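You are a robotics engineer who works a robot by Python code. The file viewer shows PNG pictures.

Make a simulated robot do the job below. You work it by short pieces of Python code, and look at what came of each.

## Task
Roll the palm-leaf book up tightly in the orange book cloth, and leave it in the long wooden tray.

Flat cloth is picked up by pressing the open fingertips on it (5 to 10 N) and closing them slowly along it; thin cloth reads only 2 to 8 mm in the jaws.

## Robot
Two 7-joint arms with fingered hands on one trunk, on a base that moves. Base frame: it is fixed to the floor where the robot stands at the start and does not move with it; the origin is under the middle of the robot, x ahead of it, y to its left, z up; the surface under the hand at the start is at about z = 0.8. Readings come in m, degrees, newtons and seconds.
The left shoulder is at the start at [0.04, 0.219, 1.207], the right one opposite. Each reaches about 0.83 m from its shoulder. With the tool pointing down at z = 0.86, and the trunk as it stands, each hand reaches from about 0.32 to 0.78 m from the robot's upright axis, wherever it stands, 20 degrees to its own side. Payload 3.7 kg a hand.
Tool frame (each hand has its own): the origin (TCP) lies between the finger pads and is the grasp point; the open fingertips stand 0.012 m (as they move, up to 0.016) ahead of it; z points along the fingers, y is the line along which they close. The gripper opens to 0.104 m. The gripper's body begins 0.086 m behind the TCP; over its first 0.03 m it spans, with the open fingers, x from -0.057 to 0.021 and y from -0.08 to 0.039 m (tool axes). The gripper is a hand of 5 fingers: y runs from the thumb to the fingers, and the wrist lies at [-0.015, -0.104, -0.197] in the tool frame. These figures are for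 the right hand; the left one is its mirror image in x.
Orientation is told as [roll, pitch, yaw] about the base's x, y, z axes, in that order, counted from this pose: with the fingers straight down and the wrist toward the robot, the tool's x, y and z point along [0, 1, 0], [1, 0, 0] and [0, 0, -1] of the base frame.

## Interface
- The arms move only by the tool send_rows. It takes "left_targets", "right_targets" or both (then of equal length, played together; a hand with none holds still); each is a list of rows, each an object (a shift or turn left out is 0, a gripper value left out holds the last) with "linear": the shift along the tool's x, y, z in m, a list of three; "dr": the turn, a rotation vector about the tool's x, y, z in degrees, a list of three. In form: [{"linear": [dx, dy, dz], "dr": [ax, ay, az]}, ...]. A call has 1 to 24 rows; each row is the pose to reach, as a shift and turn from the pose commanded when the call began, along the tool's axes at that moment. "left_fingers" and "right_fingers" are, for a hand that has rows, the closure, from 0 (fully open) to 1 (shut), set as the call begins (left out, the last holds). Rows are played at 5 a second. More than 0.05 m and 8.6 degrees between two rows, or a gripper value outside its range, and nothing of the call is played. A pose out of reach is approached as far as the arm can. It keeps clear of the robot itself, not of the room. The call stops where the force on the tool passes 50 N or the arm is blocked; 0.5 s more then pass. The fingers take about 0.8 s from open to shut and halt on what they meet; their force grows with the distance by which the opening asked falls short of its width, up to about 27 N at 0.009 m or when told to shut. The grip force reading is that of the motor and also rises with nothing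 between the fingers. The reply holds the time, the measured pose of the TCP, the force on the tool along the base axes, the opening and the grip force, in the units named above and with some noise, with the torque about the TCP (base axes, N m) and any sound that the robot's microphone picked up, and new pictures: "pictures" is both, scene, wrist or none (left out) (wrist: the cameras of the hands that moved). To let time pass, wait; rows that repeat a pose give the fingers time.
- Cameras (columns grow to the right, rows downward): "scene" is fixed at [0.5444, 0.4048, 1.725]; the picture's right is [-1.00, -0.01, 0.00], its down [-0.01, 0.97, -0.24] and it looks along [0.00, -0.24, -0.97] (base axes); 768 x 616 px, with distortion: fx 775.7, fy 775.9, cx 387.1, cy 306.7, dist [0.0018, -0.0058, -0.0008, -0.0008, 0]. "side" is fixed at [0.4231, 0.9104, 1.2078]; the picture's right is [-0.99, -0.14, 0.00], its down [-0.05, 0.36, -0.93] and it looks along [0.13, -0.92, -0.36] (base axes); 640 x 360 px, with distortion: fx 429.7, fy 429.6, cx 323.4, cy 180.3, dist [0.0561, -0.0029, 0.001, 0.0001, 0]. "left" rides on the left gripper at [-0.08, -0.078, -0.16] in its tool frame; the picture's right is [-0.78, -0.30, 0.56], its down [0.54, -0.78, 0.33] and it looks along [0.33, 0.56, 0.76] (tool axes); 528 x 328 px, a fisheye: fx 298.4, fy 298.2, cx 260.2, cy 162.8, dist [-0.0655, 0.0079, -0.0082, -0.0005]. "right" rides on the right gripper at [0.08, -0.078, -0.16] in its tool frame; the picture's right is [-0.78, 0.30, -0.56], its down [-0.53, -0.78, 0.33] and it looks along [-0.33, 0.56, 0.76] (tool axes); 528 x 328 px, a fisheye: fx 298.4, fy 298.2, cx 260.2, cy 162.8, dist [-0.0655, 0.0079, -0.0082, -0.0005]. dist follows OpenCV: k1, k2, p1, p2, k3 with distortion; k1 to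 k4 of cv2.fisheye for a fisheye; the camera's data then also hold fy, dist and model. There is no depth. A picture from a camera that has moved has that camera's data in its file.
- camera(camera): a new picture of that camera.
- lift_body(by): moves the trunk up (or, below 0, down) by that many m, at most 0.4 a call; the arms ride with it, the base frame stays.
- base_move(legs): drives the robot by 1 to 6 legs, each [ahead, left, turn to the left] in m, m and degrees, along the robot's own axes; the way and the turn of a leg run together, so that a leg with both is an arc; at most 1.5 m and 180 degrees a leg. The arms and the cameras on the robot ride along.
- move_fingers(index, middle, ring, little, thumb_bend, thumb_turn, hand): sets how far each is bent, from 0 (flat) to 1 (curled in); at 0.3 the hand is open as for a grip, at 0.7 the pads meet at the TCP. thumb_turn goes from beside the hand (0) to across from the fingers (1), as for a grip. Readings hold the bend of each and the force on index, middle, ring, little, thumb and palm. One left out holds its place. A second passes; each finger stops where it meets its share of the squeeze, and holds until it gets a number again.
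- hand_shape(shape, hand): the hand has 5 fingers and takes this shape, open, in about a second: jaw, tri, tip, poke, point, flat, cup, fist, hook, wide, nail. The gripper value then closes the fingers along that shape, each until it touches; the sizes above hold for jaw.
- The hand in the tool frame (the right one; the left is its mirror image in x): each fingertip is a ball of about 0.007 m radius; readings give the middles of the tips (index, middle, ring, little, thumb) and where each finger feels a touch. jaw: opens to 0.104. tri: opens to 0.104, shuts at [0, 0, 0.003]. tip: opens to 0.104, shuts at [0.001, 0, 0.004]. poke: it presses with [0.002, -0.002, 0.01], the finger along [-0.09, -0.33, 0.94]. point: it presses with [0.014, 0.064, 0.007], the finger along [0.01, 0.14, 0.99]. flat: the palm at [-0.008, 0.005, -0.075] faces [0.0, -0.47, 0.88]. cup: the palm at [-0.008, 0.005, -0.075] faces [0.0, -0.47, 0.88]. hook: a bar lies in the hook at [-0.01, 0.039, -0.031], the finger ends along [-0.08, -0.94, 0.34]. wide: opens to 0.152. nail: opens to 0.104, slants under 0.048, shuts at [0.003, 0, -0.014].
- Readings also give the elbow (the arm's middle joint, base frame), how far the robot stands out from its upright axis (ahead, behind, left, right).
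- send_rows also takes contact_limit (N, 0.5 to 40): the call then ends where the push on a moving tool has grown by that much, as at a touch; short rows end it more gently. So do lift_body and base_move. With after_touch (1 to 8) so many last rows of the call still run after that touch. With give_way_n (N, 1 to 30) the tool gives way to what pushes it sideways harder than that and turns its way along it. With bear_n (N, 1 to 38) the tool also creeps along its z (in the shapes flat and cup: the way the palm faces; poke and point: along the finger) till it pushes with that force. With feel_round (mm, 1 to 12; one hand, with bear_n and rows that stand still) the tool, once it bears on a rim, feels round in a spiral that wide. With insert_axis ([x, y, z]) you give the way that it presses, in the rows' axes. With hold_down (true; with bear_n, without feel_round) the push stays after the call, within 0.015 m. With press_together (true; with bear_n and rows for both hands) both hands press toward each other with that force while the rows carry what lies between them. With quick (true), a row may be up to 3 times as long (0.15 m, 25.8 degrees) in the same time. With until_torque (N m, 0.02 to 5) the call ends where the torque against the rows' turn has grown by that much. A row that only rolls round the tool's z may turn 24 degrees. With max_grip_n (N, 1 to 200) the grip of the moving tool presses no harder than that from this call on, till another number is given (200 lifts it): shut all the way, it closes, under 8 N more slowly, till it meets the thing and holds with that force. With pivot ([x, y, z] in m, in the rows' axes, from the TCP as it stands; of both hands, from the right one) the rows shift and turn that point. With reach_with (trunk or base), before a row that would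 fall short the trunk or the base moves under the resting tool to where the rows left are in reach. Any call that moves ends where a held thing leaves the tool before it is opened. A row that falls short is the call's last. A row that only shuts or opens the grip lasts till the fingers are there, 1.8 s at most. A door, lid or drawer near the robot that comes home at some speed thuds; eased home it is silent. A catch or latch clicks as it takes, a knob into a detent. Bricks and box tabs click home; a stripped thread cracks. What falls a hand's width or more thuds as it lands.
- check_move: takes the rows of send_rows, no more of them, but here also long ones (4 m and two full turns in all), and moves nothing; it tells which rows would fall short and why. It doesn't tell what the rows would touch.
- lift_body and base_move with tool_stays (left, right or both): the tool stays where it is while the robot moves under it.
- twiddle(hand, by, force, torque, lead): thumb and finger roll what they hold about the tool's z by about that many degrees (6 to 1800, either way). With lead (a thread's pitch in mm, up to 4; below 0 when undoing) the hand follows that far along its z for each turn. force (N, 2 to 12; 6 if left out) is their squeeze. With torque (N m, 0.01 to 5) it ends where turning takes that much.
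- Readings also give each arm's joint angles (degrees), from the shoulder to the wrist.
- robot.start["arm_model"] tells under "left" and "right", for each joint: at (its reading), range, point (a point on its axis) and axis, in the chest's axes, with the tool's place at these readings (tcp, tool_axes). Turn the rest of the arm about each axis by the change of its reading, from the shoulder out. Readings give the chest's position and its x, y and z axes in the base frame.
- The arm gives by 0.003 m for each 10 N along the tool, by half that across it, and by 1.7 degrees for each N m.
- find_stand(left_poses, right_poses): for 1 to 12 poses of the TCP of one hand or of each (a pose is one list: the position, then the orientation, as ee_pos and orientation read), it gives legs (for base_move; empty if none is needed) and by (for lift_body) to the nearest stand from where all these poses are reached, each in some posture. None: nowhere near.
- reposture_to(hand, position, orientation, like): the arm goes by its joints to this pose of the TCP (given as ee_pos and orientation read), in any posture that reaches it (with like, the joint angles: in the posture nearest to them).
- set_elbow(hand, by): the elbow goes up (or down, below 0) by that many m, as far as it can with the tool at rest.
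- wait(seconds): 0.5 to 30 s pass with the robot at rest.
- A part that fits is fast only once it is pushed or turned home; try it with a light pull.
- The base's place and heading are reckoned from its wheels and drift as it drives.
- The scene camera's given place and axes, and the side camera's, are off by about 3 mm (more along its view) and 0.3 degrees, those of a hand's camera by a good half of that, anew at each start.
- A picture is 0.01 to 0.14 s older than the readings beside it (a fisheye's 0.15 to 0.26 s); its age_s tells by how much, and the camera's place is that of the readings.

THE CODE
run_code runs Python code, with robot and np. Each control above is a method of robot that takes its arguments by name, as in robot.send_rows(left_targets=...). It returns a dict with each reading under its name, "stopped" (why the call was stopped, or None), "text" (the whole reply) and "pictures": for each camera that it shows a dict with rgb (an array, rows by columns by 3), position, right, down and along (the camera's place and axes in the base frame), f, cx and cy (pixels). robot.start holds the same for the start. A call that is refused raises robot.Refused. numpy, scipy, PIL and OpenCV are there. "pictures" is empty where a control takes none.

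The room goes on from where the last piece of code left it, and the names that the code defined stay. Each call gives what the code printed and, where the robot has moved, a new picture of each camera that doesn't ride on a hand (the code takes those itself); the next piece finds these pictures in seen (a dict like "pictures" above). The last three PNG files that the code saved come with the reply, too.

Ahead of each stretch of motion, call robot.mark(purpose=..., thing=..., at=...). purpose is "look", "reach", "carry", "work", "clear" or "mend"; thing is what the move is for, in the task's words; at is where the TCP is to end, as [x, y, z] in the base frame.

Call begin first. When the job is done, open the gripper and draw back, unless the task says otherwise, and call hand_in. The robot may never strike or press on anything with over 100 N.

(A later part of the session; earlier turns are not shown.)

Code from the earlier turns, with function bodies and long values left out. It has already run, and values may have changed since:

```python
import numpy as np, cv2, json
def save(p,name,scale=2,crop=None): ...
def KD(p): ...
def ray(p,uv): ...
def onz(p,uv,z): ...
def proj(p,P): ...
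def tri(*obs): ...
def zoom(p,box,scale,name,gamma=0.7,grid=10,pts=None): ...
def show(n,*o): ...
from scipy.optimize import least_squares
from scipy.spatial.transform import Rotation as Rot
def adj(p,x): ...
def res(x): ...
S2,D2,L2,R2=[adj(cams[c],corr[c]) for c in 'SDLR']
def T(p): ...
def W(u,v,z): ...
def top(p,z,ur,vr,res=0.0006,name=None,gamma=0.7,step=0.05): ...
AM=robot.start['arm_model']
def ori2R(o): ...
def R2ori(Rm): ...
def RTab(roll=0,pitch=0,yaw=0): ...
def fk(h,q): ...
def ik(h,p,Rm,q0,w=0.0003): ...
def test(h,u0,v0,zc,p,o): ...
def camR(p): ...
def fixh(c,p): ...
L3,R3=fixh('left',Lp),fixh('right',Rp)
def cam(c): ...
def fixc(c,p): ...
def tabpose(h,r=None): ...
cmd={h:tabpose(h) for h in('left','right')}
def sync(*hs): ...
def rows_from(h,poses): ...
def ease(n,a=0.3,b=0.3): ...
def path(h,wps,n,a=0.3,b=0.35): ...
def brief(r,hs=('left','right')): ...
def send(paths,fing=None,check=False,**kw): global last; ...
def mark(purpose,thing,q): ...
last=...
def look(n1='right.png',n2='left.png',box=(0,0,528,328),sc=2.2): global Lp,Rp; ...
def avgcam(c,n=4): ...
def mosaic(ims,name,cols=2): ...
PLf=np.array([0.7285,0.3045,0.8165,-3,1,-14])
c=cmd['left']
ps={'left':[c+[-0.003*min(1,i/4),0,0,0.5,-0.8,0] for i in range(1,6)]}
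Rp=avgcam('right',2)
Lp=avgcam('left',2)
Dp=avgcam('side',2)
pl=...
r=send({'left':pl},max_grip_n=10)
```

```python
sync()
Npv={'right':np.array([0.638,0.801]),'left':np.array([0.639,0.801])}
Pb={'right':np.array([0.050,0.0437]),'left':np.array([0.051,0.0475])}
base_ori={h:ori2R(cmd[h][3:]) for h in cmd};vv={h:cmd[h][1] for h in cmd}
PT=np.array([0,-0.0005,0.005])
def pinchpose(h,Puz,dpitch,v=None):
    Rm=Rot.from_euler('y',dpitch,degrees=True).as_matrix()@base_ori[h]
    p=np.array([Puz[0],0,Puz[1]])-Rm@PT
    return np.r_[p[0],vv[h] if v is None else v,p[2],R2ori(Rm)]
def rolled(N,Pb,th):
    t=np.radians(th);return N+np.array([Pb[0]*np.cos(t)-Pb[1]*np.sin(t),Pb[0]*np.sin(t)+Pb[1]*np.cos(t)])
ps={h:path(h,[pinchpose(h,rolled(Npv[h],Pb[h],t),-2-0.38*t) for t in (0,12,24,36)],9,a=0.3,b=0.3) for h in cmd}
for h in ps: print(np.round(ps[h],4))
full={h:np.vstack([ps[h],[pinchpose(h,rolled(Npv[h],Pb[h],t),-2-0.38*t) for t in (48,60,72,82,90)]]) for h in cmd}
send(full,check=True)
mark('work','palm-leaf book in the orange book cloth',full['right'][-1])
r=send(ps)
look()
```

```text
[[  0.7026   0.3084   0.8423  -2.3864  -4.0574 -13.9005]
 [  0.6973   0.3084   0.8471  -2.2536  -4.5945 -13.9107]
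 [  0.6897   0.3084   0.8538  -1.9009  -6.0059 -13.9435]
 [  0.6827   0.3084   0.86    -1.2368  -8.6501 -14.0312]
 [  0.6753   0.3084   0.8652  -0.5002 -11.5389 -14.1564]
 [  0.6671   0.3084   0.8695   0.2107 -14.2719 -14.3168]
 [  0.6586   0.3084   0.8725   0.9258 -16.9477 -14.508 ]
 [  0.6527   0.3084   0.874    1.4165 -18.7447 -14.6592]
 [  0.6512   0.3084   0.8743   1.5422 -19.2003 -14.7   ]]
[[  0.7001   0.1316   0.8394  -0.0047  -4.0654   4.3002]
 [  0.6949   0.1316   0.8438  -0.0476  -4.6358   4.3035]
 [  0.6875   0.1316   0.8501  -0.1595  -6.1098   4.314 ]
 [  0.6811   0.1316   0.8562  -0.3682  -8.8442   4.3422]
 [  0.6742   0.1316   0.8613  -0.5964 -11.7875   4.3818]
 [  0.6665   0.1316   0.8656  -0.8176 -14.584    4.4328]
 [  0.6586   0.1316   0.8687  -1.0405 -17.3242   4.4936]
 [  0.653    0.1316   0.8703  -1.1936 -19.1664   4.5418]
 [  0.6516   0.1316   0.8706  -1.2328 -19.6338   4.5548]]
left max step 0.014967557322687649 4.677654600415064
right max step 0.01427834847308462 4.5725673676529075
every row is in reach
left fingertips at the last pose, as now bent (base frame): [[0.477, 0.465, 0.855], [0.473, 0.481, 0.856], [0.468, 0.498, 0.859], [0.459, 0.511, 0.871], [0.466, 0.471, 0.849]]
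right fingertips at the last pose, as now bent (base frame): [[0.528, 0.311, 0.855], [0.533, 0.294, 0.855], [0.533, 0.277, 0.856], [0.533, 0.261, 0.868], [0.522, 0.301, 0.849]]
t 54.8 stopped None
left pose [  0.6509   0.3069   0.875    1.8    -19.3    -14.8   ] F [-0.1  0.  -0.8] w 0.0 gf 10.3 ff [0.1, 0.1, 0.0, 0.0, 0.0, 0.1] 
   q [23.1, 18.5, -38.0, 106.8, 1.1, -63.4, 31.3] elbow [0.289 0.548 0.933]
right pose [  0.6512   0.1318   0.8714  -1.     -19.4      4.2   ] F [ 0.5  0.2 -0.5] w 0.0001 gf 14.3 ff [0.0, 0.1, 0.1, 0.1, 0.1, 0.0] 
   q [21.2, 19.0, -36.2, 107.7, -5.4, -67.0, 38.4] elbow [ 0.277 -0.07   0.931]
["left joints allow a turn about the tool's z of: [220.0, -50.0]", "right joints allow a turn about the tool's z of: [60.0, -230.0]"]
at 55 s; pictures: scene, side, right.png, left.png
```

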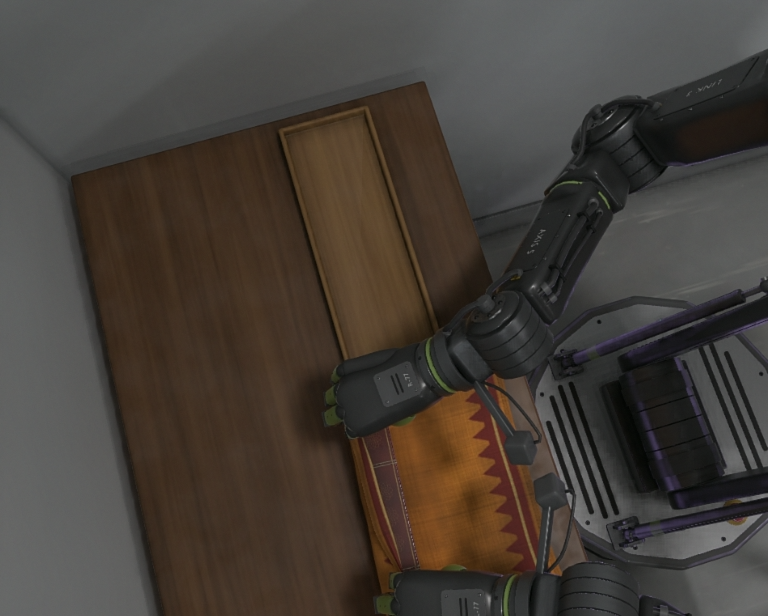

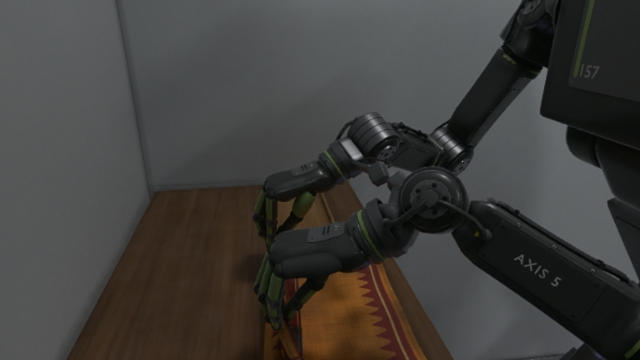

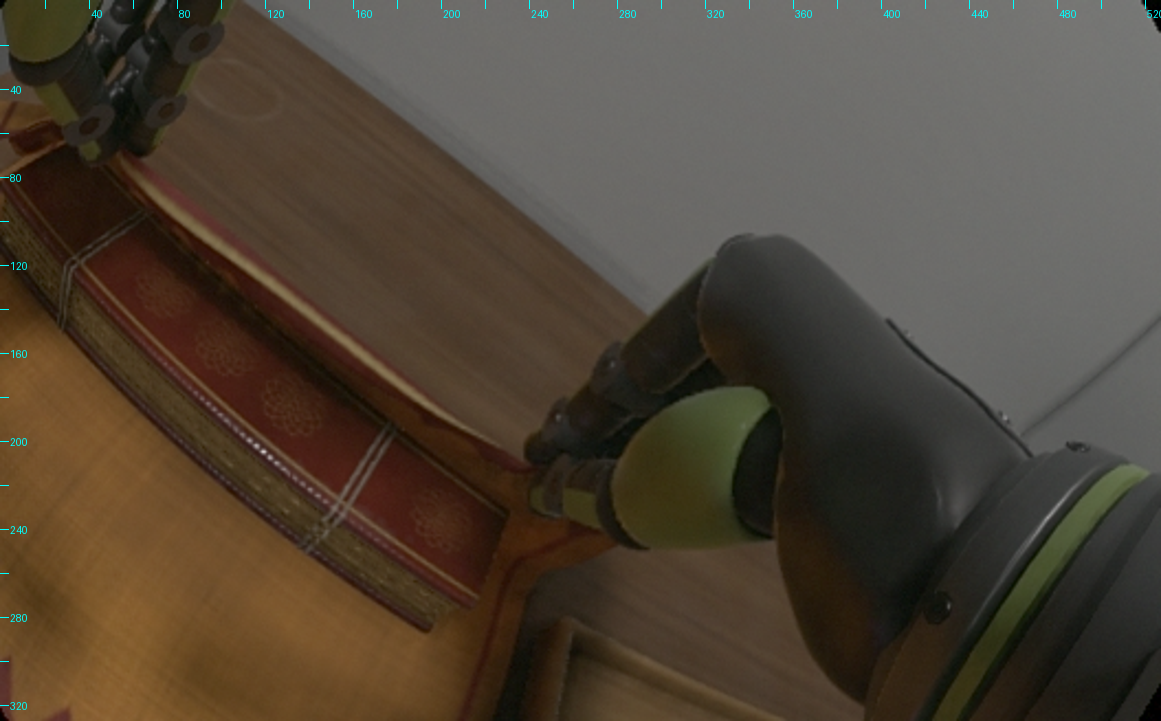

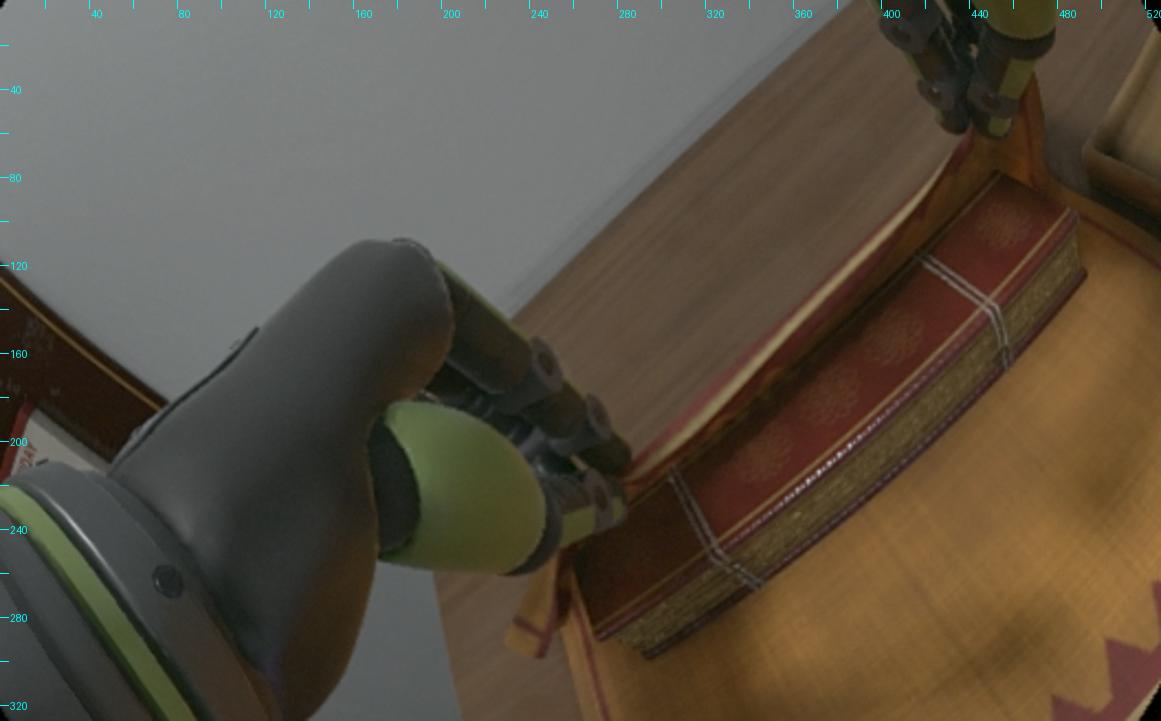

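```python
BW,BL,BH=0.0433,0.219,0.0322
def bookpt(x,pt): # x: centre u,v,z, roll angle about v (toward robot +), yaw, tilt
    Rm=Rot.from_euler('z',x[4],degrees=True).as_matrix()@Rot.from_euler('x',x[5],degrees=True).as_matrix()@Rot.from_euler('y',-x[3],degrees=True).as_matrix()
    return W(*(np.array(x[:3])+Rm@np.array(pt)))
def fitbook(ob,x0):
    f=lambda x: np.concatenate([proj(p,bookpt(x,pt))[0]-uv for p,pt,uv in ob])
    s=least_squares(f,x0,x_scale=[.001,.001,.001,1,1,1]);print('book',s.x,'rms',np.sqrt(np.mean(s.fun**2)));return s.x
w,l,hh=BW/2,BL/2,BH/2
k=lambda x,y:np.array([x/2.2-0.5,y/2.2-0.5])
ob=[(Rp,(w,-l,hh),k(509,511)),(Rp,(-w,-l,hh),k(471,606)),(Rp,(-w,-l,-hh),k(429,634)),
    (Lp,(w,-l,hh),k(1000,170)),(Lp,(-w,-l,hh),k(1077,211)),(Lp,(-w,-l,-hh),k(1088,274)),(Lp,(-w,l,hh),k(597,640)),(Lp,(-w,l,-hh),k(646,660))]
xb=fitbook(ob,[0.655,0.238,0.825,20,0,0])
for nm,pt in [('near bottom R',(-w,-l,-hh)),('near bottom L',(-w,l,-hh)),('far top R',(w,-l,hh)),('far top L',(w,l,hh)),('far bottom R',(w,-l,-hh)),('far bottom L',(w,l,-hh))]: print(nm,T(bookpt(xb,pt)))
Sp=cam('scene');Dp=cam('side')
top(Sp,0.801,(0.43,0.75),(0.05,0.42),0.0004,'a.png',step=0.02,gamma=0.6)
zoom(Dp,(220,200,380,360),6,'b.png',0.55)
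```

```text
book [ 0.6487  0.2374  0.8175 -0.577  -4.4257 -0.1444] rms 0.9899963235443526
near bottom R [0.6185 0.1299 0.8019]
near bottom L [0.6354 0.3482 0.8013]
far top R [0.662  0.1266 0.8336]
far top L [0.6789 0.3449 0.8331]
far bottom R [0.6617 0.1265 0.8014]
far bottom L [0.6786 0.3449 0.8009]
at 55 s; pictures: a.png, b.png
```

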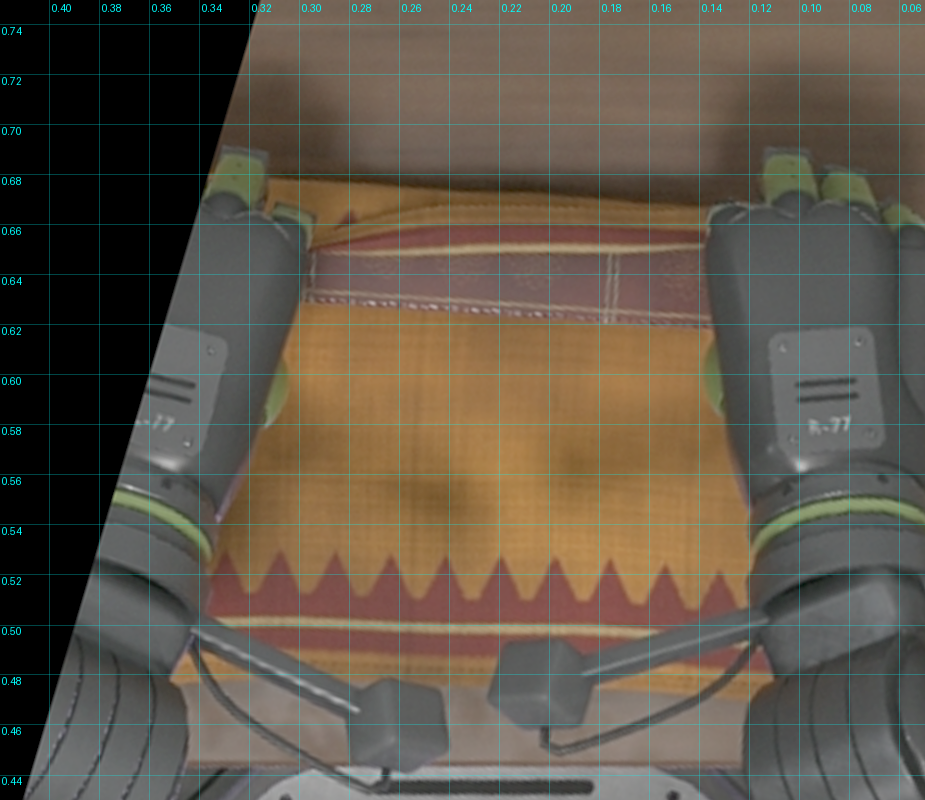

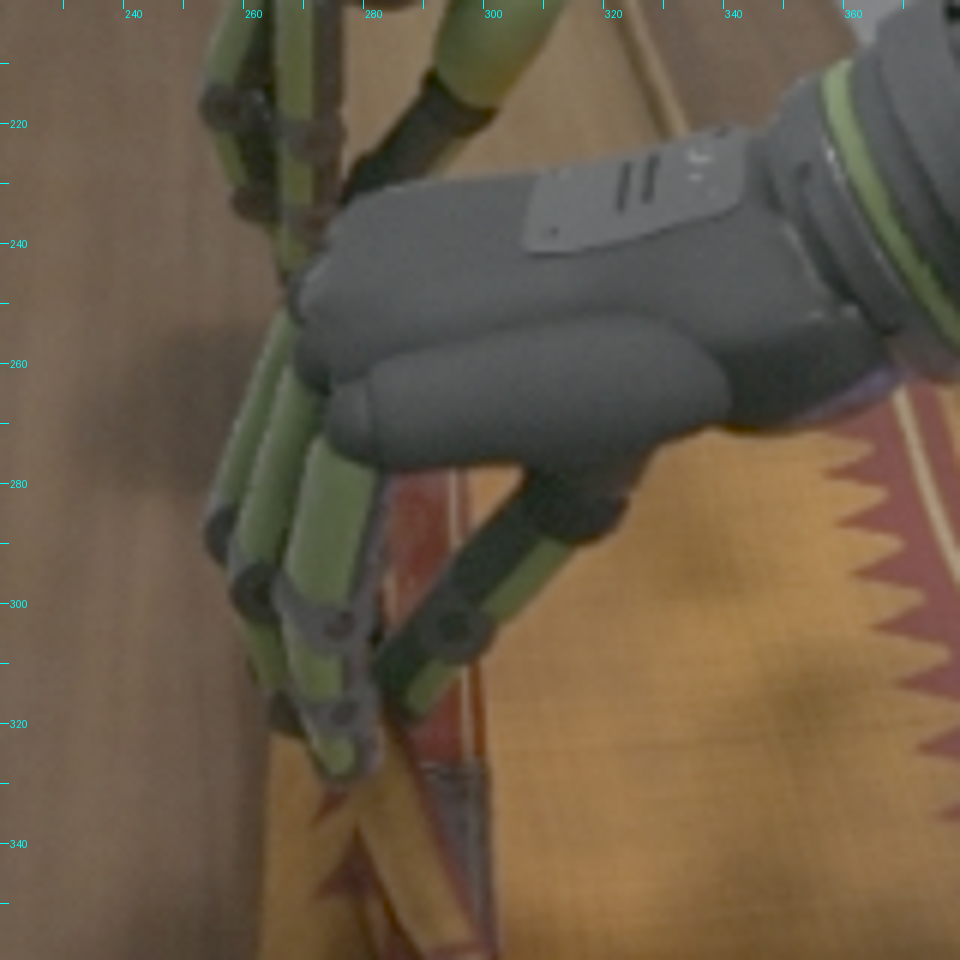

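```python
sync()
base_ori={h:ori2R(cmd[h][3:]) for h in cmd};vv={h:cmd[h][1] for h in cmd}
ps={'right':path('right',[pinchpose('right',(0.6455,0.8635),-3),pinchpose('right',(0.636,0.8565),-6.5),pinchpose('right',(0.6285,0.849),-10)],8),
    'left':path('left',[pinchpose('left',(0.643,0.864),-3),pinchpose('left',(0.633,0.8565),-6.5),pinchpose('left',(0.623,0.849),-10)],8)}
mark('work','orange book cloth over the palm-leaf book',ps['right'][-1])
r=send(ps)
look()
```

```text
t 57.4 stopped stopped in row 7 (left hand): the arm was blocked (forearm on something outside); the commanded pose is now the measured one
right pose [  0.6333   0.1283   0.8588  -2.     -27.1      4.4   ] F [ 0.6 -0.2  0.6] w 0.0001 gf 14.3 ff [0.0, 0.0, 0.1, 0.0, 0.1, 0.1] 
   q [13.0, 20.1, -36.9, 110.9, -17.6, -58.2, 43.7] elbow [ 0.234 -0.08   0.915]
left pose [  0.6412   0.2925   0.8678   3.7    -27.1    -15.9   ] F [0.3 0.4 0. ] w 0.0 gf 9.9 ff [0.0, 0.0, 0.1, 0.1, 0.0, 0.0] 
   q [16.7, 17.4, -39.1, 108.7, -11.1, -55.2, 34.8] elbow [0.258 0.538 0.916]
["left joints allow a turn about the tool's z of: [270.0, -40.0]", "right joints allow a turn about the tool's z of: [50.0, -280.0]", 'the left forearm leant on something, up to 52 N', 'hardest press of base, trunk or arm so far: 50 N', 'stops so far: 1', 'stopped in row 7 (left hand): the arm was blocked (forearm on something outside); the commanded pose is now the measured one']
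at 58 s; hardest press of base, trunk or arm so far: 50 N; pictures: scene, side, right.png, left.png
```

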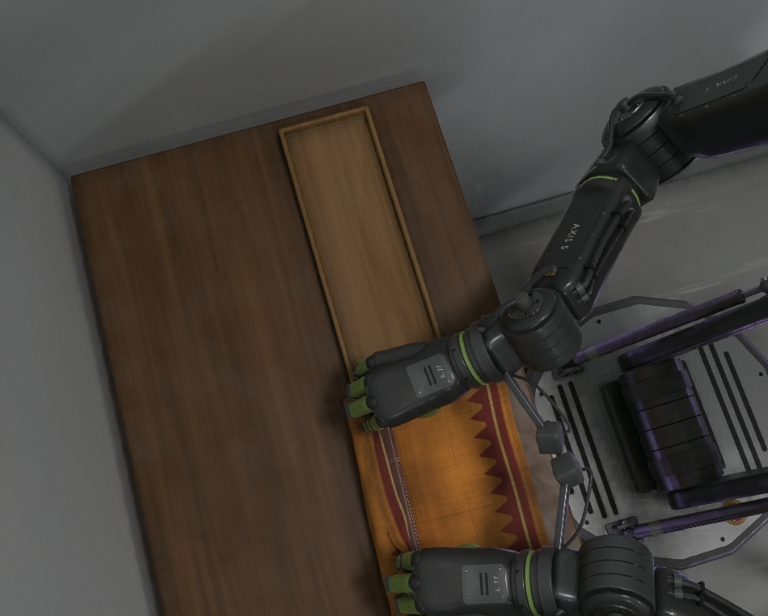

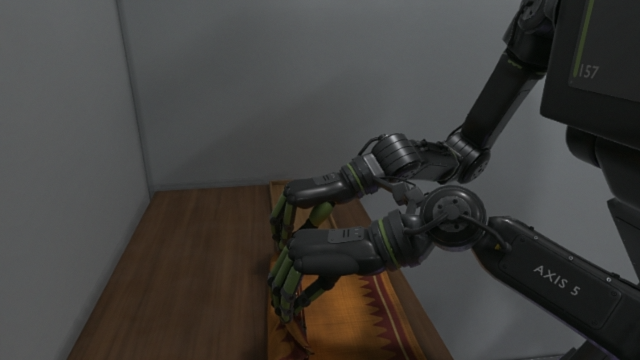

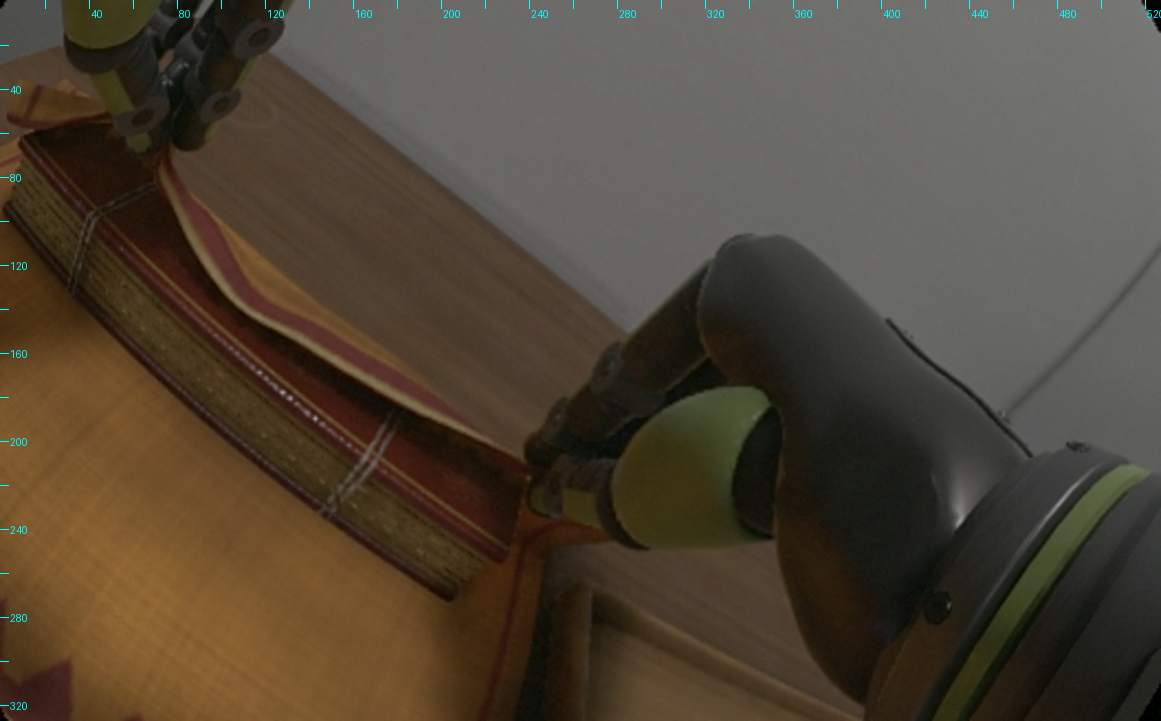

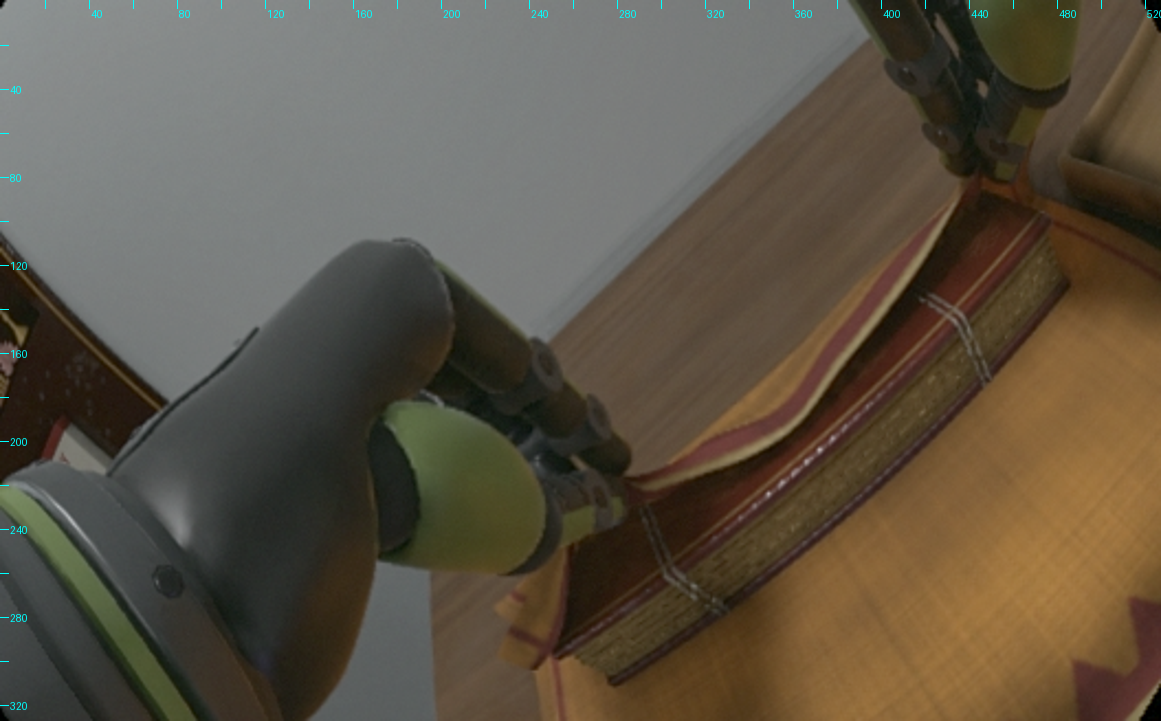

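```python
print(last['text'])
off=T(last['chest position'])
for h in ('left','right'):
    a,b,pts=fk(h,np.array(last[h+'_joint angles']));print(h,np.round(np.array(pts)+off,3))
zoom(L3,(230,150,528,328),4,'a.png',0.45)
for uv in [(312,322),(361,296),(366,309)]:
    print(uv,[np.round(T(onz(L3,uv,z)),3) for z in (0,0.45,0.8,0.9)])
Dp=avgcam('side',3);zoom(Dp,(380,130,640,360),4,'b.png',0.4)
Sp=avgcam('scene',3);zoom(Sp,(480,400,768,616),4,'c.png',0.5)
```

```text
clock: 57.4
left_ee_pos: [0.5236, 0.4718, 0.8678]
left_orientation: [3.7, -27.1, 1.6]
left_contact_force: [0.2, 0.5, 0.0]
left_torque: [0.01, 0.0, -0.03]
left_grip_width: 0.0
left_grip_force: 9.9
left_shape: jaw
left_bend: [0.69, 0.71, 0.72, 0.72, 0.7, 1.0]
left_finger forces: [0.0, 0.0, 0.1, 0.1, 0.0, 0.0]
left_fingertips: [[-0.0054, 0.0052, 0.0053], [0.0106, 0.0033, 0.0037], [0.0279, 0.0, 0.0006], [0.0424, 0.0011, -0.0117], [0.0003, -0.0072, 0.0035]]
left_joint angles: [16.7, 17.4, -39.1, 108.7, -11.1, -55.2, 34.8]
left_elbow: [0.084, 0.5901, 0.9159]
right_ee_pos: [0.5654, 0.3128, 0.8588]
right_orientation: [-2.0, -27.1, 21.9]
right_contact_force: [0.6, 0.0, 0.6]
right_torque: [-0.01, 0.0, 0.02]
right_grip_width: 0.0001
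right_grip_force: 14.3
right_shape: jaw
right_bend: [0.67, 0.71, 0.72, 0.71, 0.7, 1.0]
right_finger forces: [0.0, 0.0, 0.1, 0.0, 0.1, 0.1]
right_fingertips: [[0.0059, 0.0046, 0.0048], [-0.0122, 0.0028, 0.004], [-0.0281, -0.0006, 0.0008], [-0.043, 0.0015, -0.0122], [-0.0009, -0.0053, 0.0038]]
right_joint angles: [13.0, 20.1, -36.9, 110.9, -17.6, -58.2, 43.7]
right_elbow: [0.2475, -0.0055, 0.9147]
left joints allow a turn about the tool's z of: [270.0, -40.0]
right joints allow a turn about the tool's z of: [50.0, -280.0]
the left forearm leant on something, up to 52 N
trunk travel left (down, up): [-0.444, 0.027]
robot x, y, heading: [0.0375, 0.2625, 16.8]
stands out: [0.558, 0.311, 0.373, 0.39]
chest position: [0.0392, 0.2616, 1.2063]
chest axes: [[0.9566, 0.2913, -0.0023], [-0.2913, 0.9566, 0.0007], [0.0024, 0.0, 1.0]]
hardest press of base, trunk or arm so far: 50 N
stops so far: 1
stopped in row 7 (left hand): the arm was blocked (forearm on something outside); the commanded pose is now the measured one
left [[0.154 0.385 1.207]
 [0.154 0.454 1.207]
 [0.181 0.483 1.121]
 [0.258 0.537 0.919]
 [0.33  0.477 0.933]
 [0.463 0.344 0.999]
 [0.512 0.334 0.975]]
right [[ 0.154  0.084  1.207]
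 [ 0.154  0.016  1.206]
 [ 0.175 -0.017  1.119]
 [ 0.238 -0.081  0.916]
 [ 0.313 -0.023  0.927]
 [ 0.452  0.106  0.989]
 [ 0.501  0.109  0.965]]
(312, 322) [array([0.452, 1.153, 0.   ]), array([0.445, 0.941, 0.45 ]), array([0.439, 0.777, 0.8  ]), array([0.437, 0.73 , 0.9  ])]
(361, 296) [array([0.474, 0.891, 0.   ]), array([0.459, 0.771, 0.45 ]), array([0.447, 0.678, 0.8  ]), array([0.444, 0.651, 0.9  ])]
(366, 309) [array([0.408, 0.893, 0.   ]), array([0.416, 0.772, 0.45 ]), array([0.422, 0.678, 0.8  ]), array([0.424, 0.652, 0.9  ])]
at 58 s; hardest press of base, trunk or arm so far: 50 N; pictures: a.png, b.png, c.png
```

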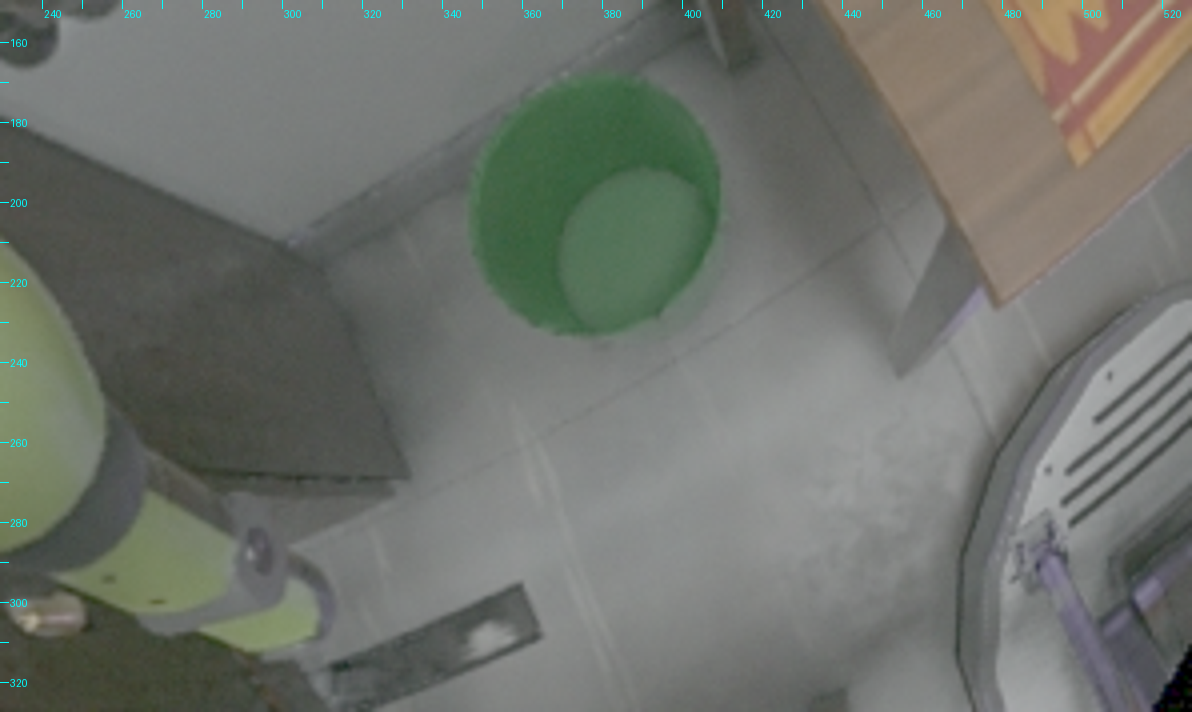

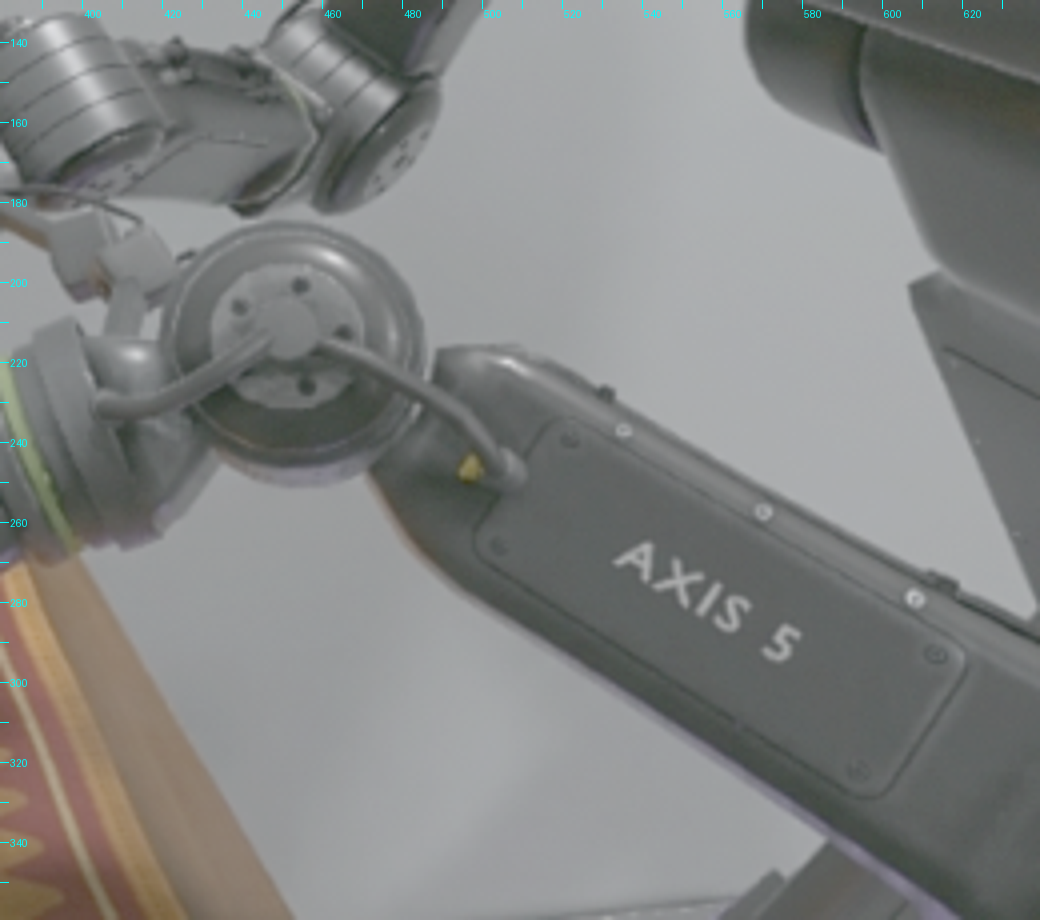

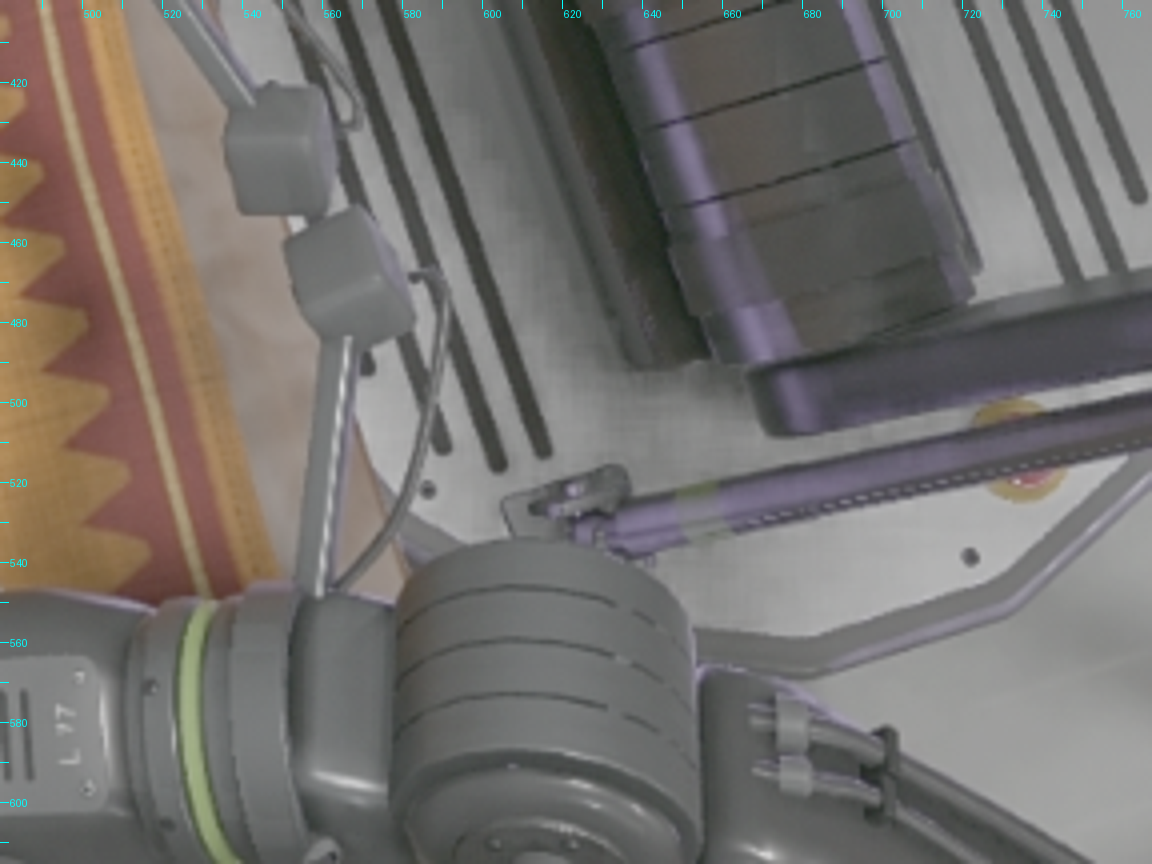

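```python
print('L3',T(L3['position']),'R3',T(R3['position']),'L2',T(L2['position']))
for nm,p,uv in [('L3',L3,(436,323)),('R3',R3,(1,290))]:
    print(nm,uv,[np.round(T(onz(p,uv,z)),3) for z in (0,0.2,0.45,0.8,0.9)])
mosaic([zoom(L3,(380,270,500,328),6,None,0.4),zoom(R3,(0,230,120,328),6,None,0.4),zoom(L2,(280,230,500,328),3.3,None,0.4)],'a.png')
mosaic([top(p,0.0,(-0.1,1.0),(0.0,1.2),0.002,None,step=0.1,gamma=0.45) for p in (L3,R3,L2,Sp)],'b.png')
```

```text
L3 [0.4309 0.5484 1.2855] R3 [0.4869 0.3478 1.1399] L2 [0.3951 0.2012 1.284 ]
L3 (436, 323) [array([0.195, 0.635, 0.   ]), array([0.231, 0.622, 0.2  ]), array([0.277, 0.605, 0.45 ]), array([0.342, 0.581, 0.8  ]), array([0.36 , 0.574, 0.9  ])]
R3 (1, 290) [array([0.186, 0.63 , 0.   ]), array([0.239, 0.58 , 0.2  ]), array([0.305, 0.518, 0.45 ]), array([0.397, 0.432, 0.8  ]), array([0.424, 0.407, 0.9  ])]
at 58 s; hardest press of base, trunk or arm so far: 50 N; pictures: a.png, b.png
```

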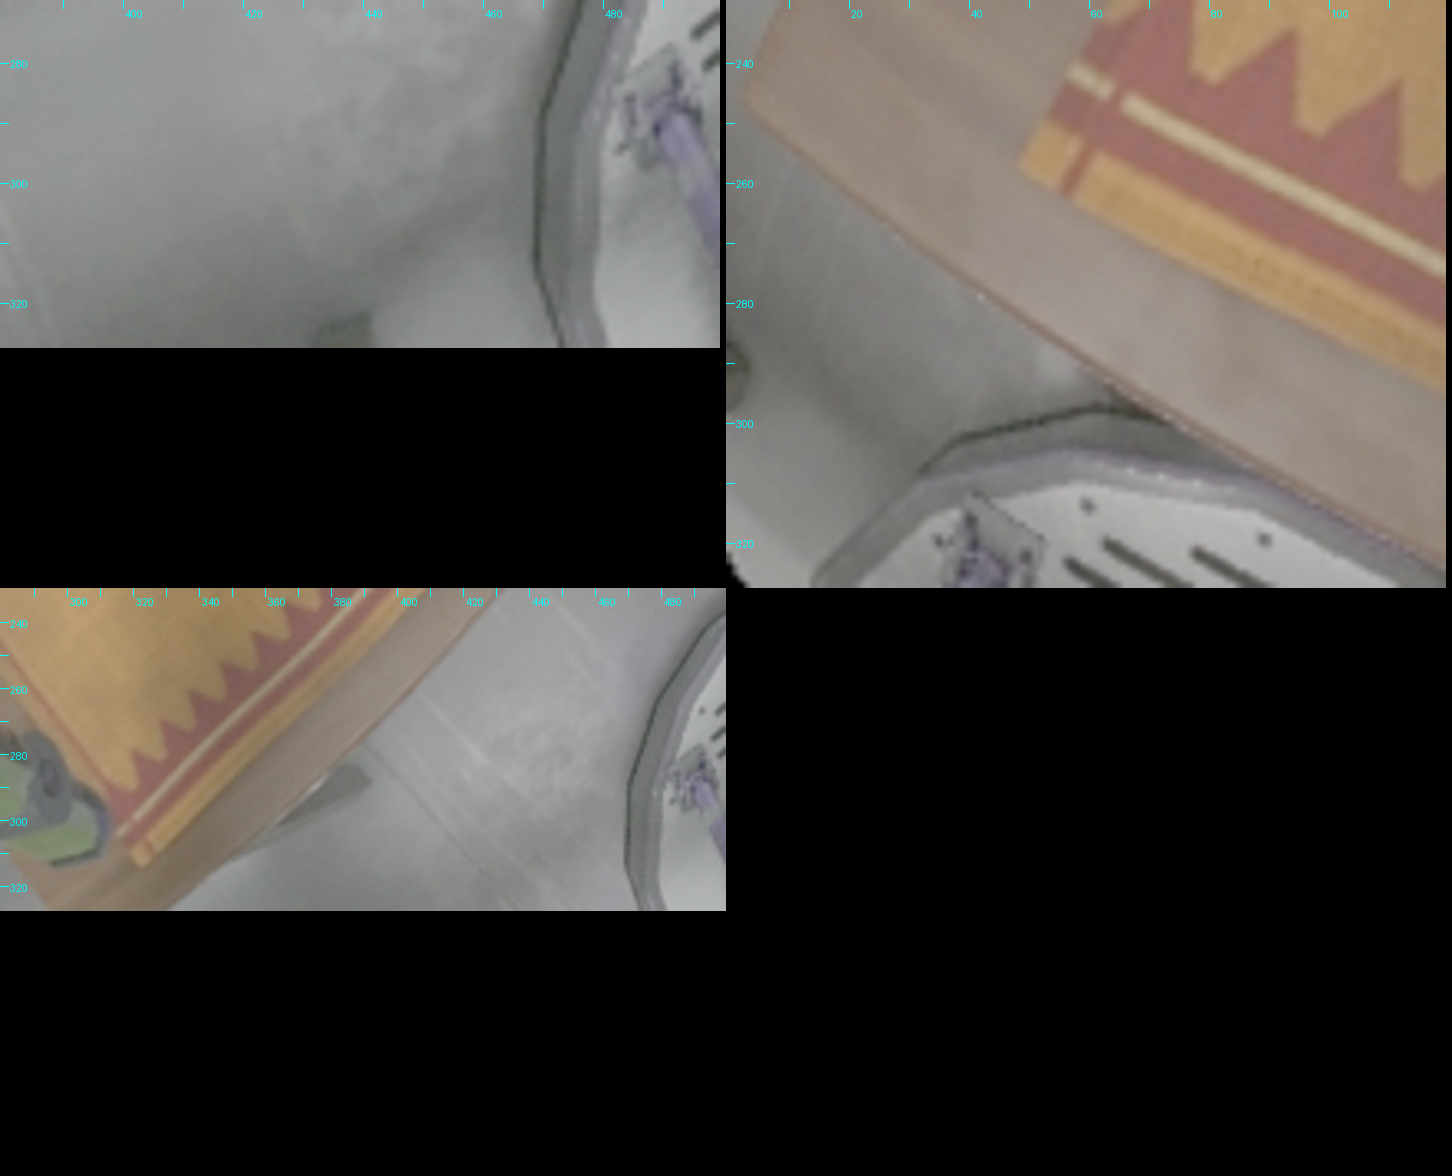

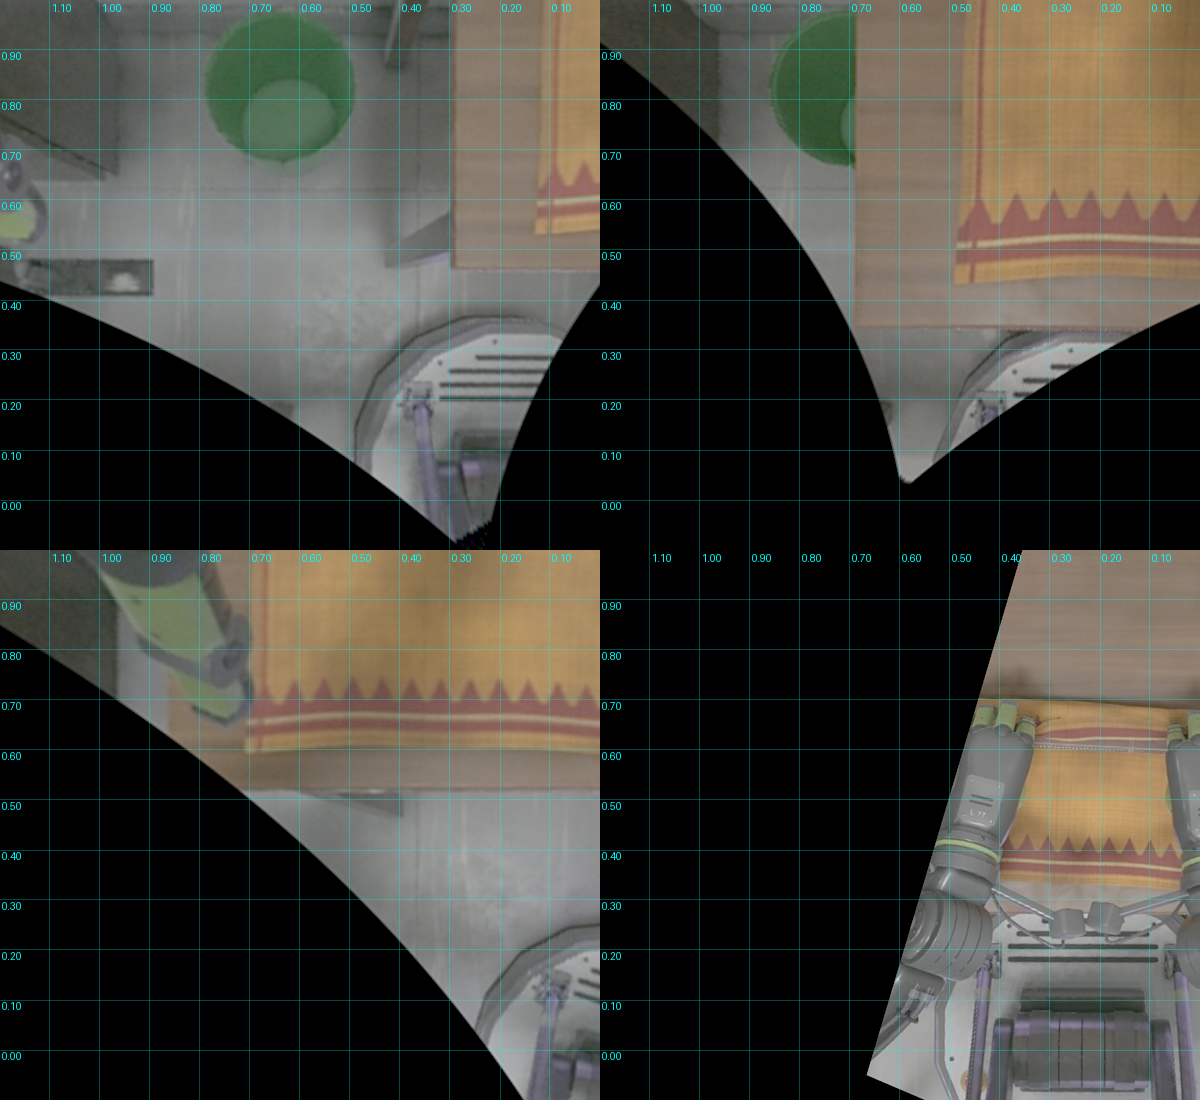

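```python
def ik3(h,p,Rm,q3):
    lo,hi=np.array(AM[h]['range']).T
    def f(q):
        a,b,_=fk(h,q);return np.r_[(a-p)*10,Rot.from_matrix(b@Rm.T).as_rotvec(),0.1*np.radians(q[2]-q3)]
    s=least_squares(f,np.array([25,15,q3,95,5,-70,25.]),bounds=(lo,hi));a,b,pts=fk(h,s.x)
    return s.x,np.linalg.norm(a-p),pts
for u0,v0 in ((0.115,0.15),(0.115,0.12),(0.08,0.13)):
    print(u0,v0);o_=np.array([u0,v0,1.206])
    for h,p,o in [('left',(0.62,0.307,0.853),(3,-27,-15)),('left',(0.505,0.345,0.812),(0,0,-6)),('left',(0.56,0.345,0.90),(0,0,-6)),('left',(0.70,0.345,0.83),(0,15,-6)),
                  ('right',(0.62,0.13,0.853),(-2,-27,4)),('right',(0.50,0.135,0.812),(0,0,4)),('right',(0.70,0.135,0.83),(0,15,4)),('right',(0.65,0.24,0.825),(0,0,0)),('right',(0.49,-0.09,0.87),(0,0,0)),('right',(0.588,-0.09,0.83),(0,0,0))]:
        q,e,pts=ik3(h,np.array(p)-o_,ori2R(o),-37);print('  ',h,p,np.round(q),round(e,4),'elbow',np.round(pts[3]+o_,3))
```

```text
0.115 0.15
   left (0.62, 0.307, 0.853) [ 12.  38. -37. 114.  -3. -45.  43.] 0.0 elbow [0.224 0.551 0.958]
   left (0.505, 0.345, 0.812) [  9.  46. -37. 125.  15. -72.  46.] 0.0 elbow [0.204 0.585 0.982]
   left (0.56, 0.345, 0.9) [ 27.  45. -37. 124.  30. -83.  44.] 0.0 elbow [0.275 0.583 1.009]
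   left (0.7, 0.345, 0.83) [ 46.  21. -37.  70.  34. -79.  18.] 0.0 elbow [0.381 0.471 1.012]
   right (0.62, 0.13, 0.853) [  9.   1. -37. 105. -32. -59.  39.] 0.0 elbow [ 0.219 -0.065  0.895]
   right (0.5, 0.135, 0.812) [  2.  -2. -37. 115. -19. -86.  29.] 0.0 elbow [ 0.182 -0.049  0.89 ]
   right (0.7, 0.135, 0.83) [ 49.  -4. -37.  57.  14. -81.  29.] 0.0 elbow [ 0.403 -0.037  1.013]
   right (0.65, 0.24, 0.825) [ 33. -17. -37.  69. -17. -77.  41.] 0.0 elbow [0.329 0.035 0.964]
   right (0.49, -0.09, 0.87) [ 13.  59. -37. 135.  24. -77.  58.] 0.0 elbow [ 0.209 -0.338  1.042]
   right (0.588, -0.09, 0.83) [ 22.  45. -37. 111.  24. -71.  44.] 0.0 elbow [ 0.255 -0.287  0.995]
0.115 0.12
   left (0.62, 0.307, 0.853) [ 12.  44. -37. 113.  -1. -41.  46.] 0.0 elbow [0.219 0.547 0.979]
   left (0.505, 0.345, 0.812) [  8.  53. -37. 124.  19. -66.  48.] 0.0 elbow [0.199 0.582 1.01 ]
   left (0.56, 0.345, 0.9) [ 27.  52. -37. 123.  34. -78.  44.] 0.0 elbow [0.261 0.579 1.033]
   left (0.7, 0.345, 0.83) [ 46.  25. -37.  69.  37. -78.  16.] 0.0 elbow [0.376 0.46  1.017]
   right (0.62, 0.13, 0.853) [  8.  -5. -37. 101. -37. -58.  38.] 0.0 elbow [ 0.216 -0.062  0.897]
   right (0.5, 0.135, 0.812) [  1.  -9. -37. 111. -25. -84.  27.] 0.0 elbow [ 0.175 -0.041  0.895]
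   right (0.7, 0.135, 0.83) [ 51.  -9. -37.  52.  12. -79.  31.] 0.0 elbow [ 0.406 -0.042  1.022]
   right (0.65, 0.24, 0.825) [ 35. -22. -37.  62. -19. -75.  44.] 0.0 elbow [0.332 0.028 0.978]
   right (0.49, -0.09, 0.87) [ 14.  50. -37. 135.  19. -84.  55.] 0.0 elbow [ 0.219 -0.339  1.004]
   right (0.588, -0.09, 0.83) [ 22.  39. -37. 112.  20. -75.  44.] 0.0 elbow [ 0.263 -0.292  0.976]
0.08 0.13
   left (0.62, 0.307, 0.853) [ 17.  38. -37. 107.   3. -41.  40.] 0.0 elbow [0.21  0.534 0.968]
   left (0.505, 0.345, 0.812) [ 14.  47. -37. 118.  21. -68.  43.] 0.0 elbow [0.187 0.57  0.992]
   left (0.56, 0.345, 0.9) [ 31.  46. -37. 116.  34. -79.  39.] 0.0 elbow [0.252 0.565 1.019]
   left (0.7, 0.345, 0.83) [ 52.  19. -37.  56.  36. -74.  11.] 0.0 elbow [0.368 0.438 1.034]
   right (0.62, 0.13, 0.853) [ 15.  -2. -37.  96. -32. -57.  40.] 0.0 elbow [ 0.216 -0.067  0.905]
   right (0.5, 0.135, 0.812) [  9.  -5. -37. 106. -18. -85.  30.] 0.0 elbow [ 0.183 -0.054  0.897]
   right (0.7, 0.135, 0.83) [ 59. -11. -37.  35.  16. -71.  27.] 0.0 elbow [ 0.392 -0.02   1.061]
   right (0.65, 0.24, 0.825) [ 42. -21. -37.  53. -14. -71.  45.] 0.0 elbow [0.326 0.032 1.   ]
   right (0.49, -0.09, 0.87) [ 19.  50. -37. 129.  23. -81.  52.] 0.0 elbow [ 0.202 -0.326  1.008]
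   right (0.588, -0.09, 0.83) [ 27.  37. -37. 104.  23. -73.  40.] 0.0 elbow [ 0.249 -0.275  0.981]
at 58 s; hardest press of base, trunk or arm so far: 50 N; pictures: none, as the robot has not moved
```

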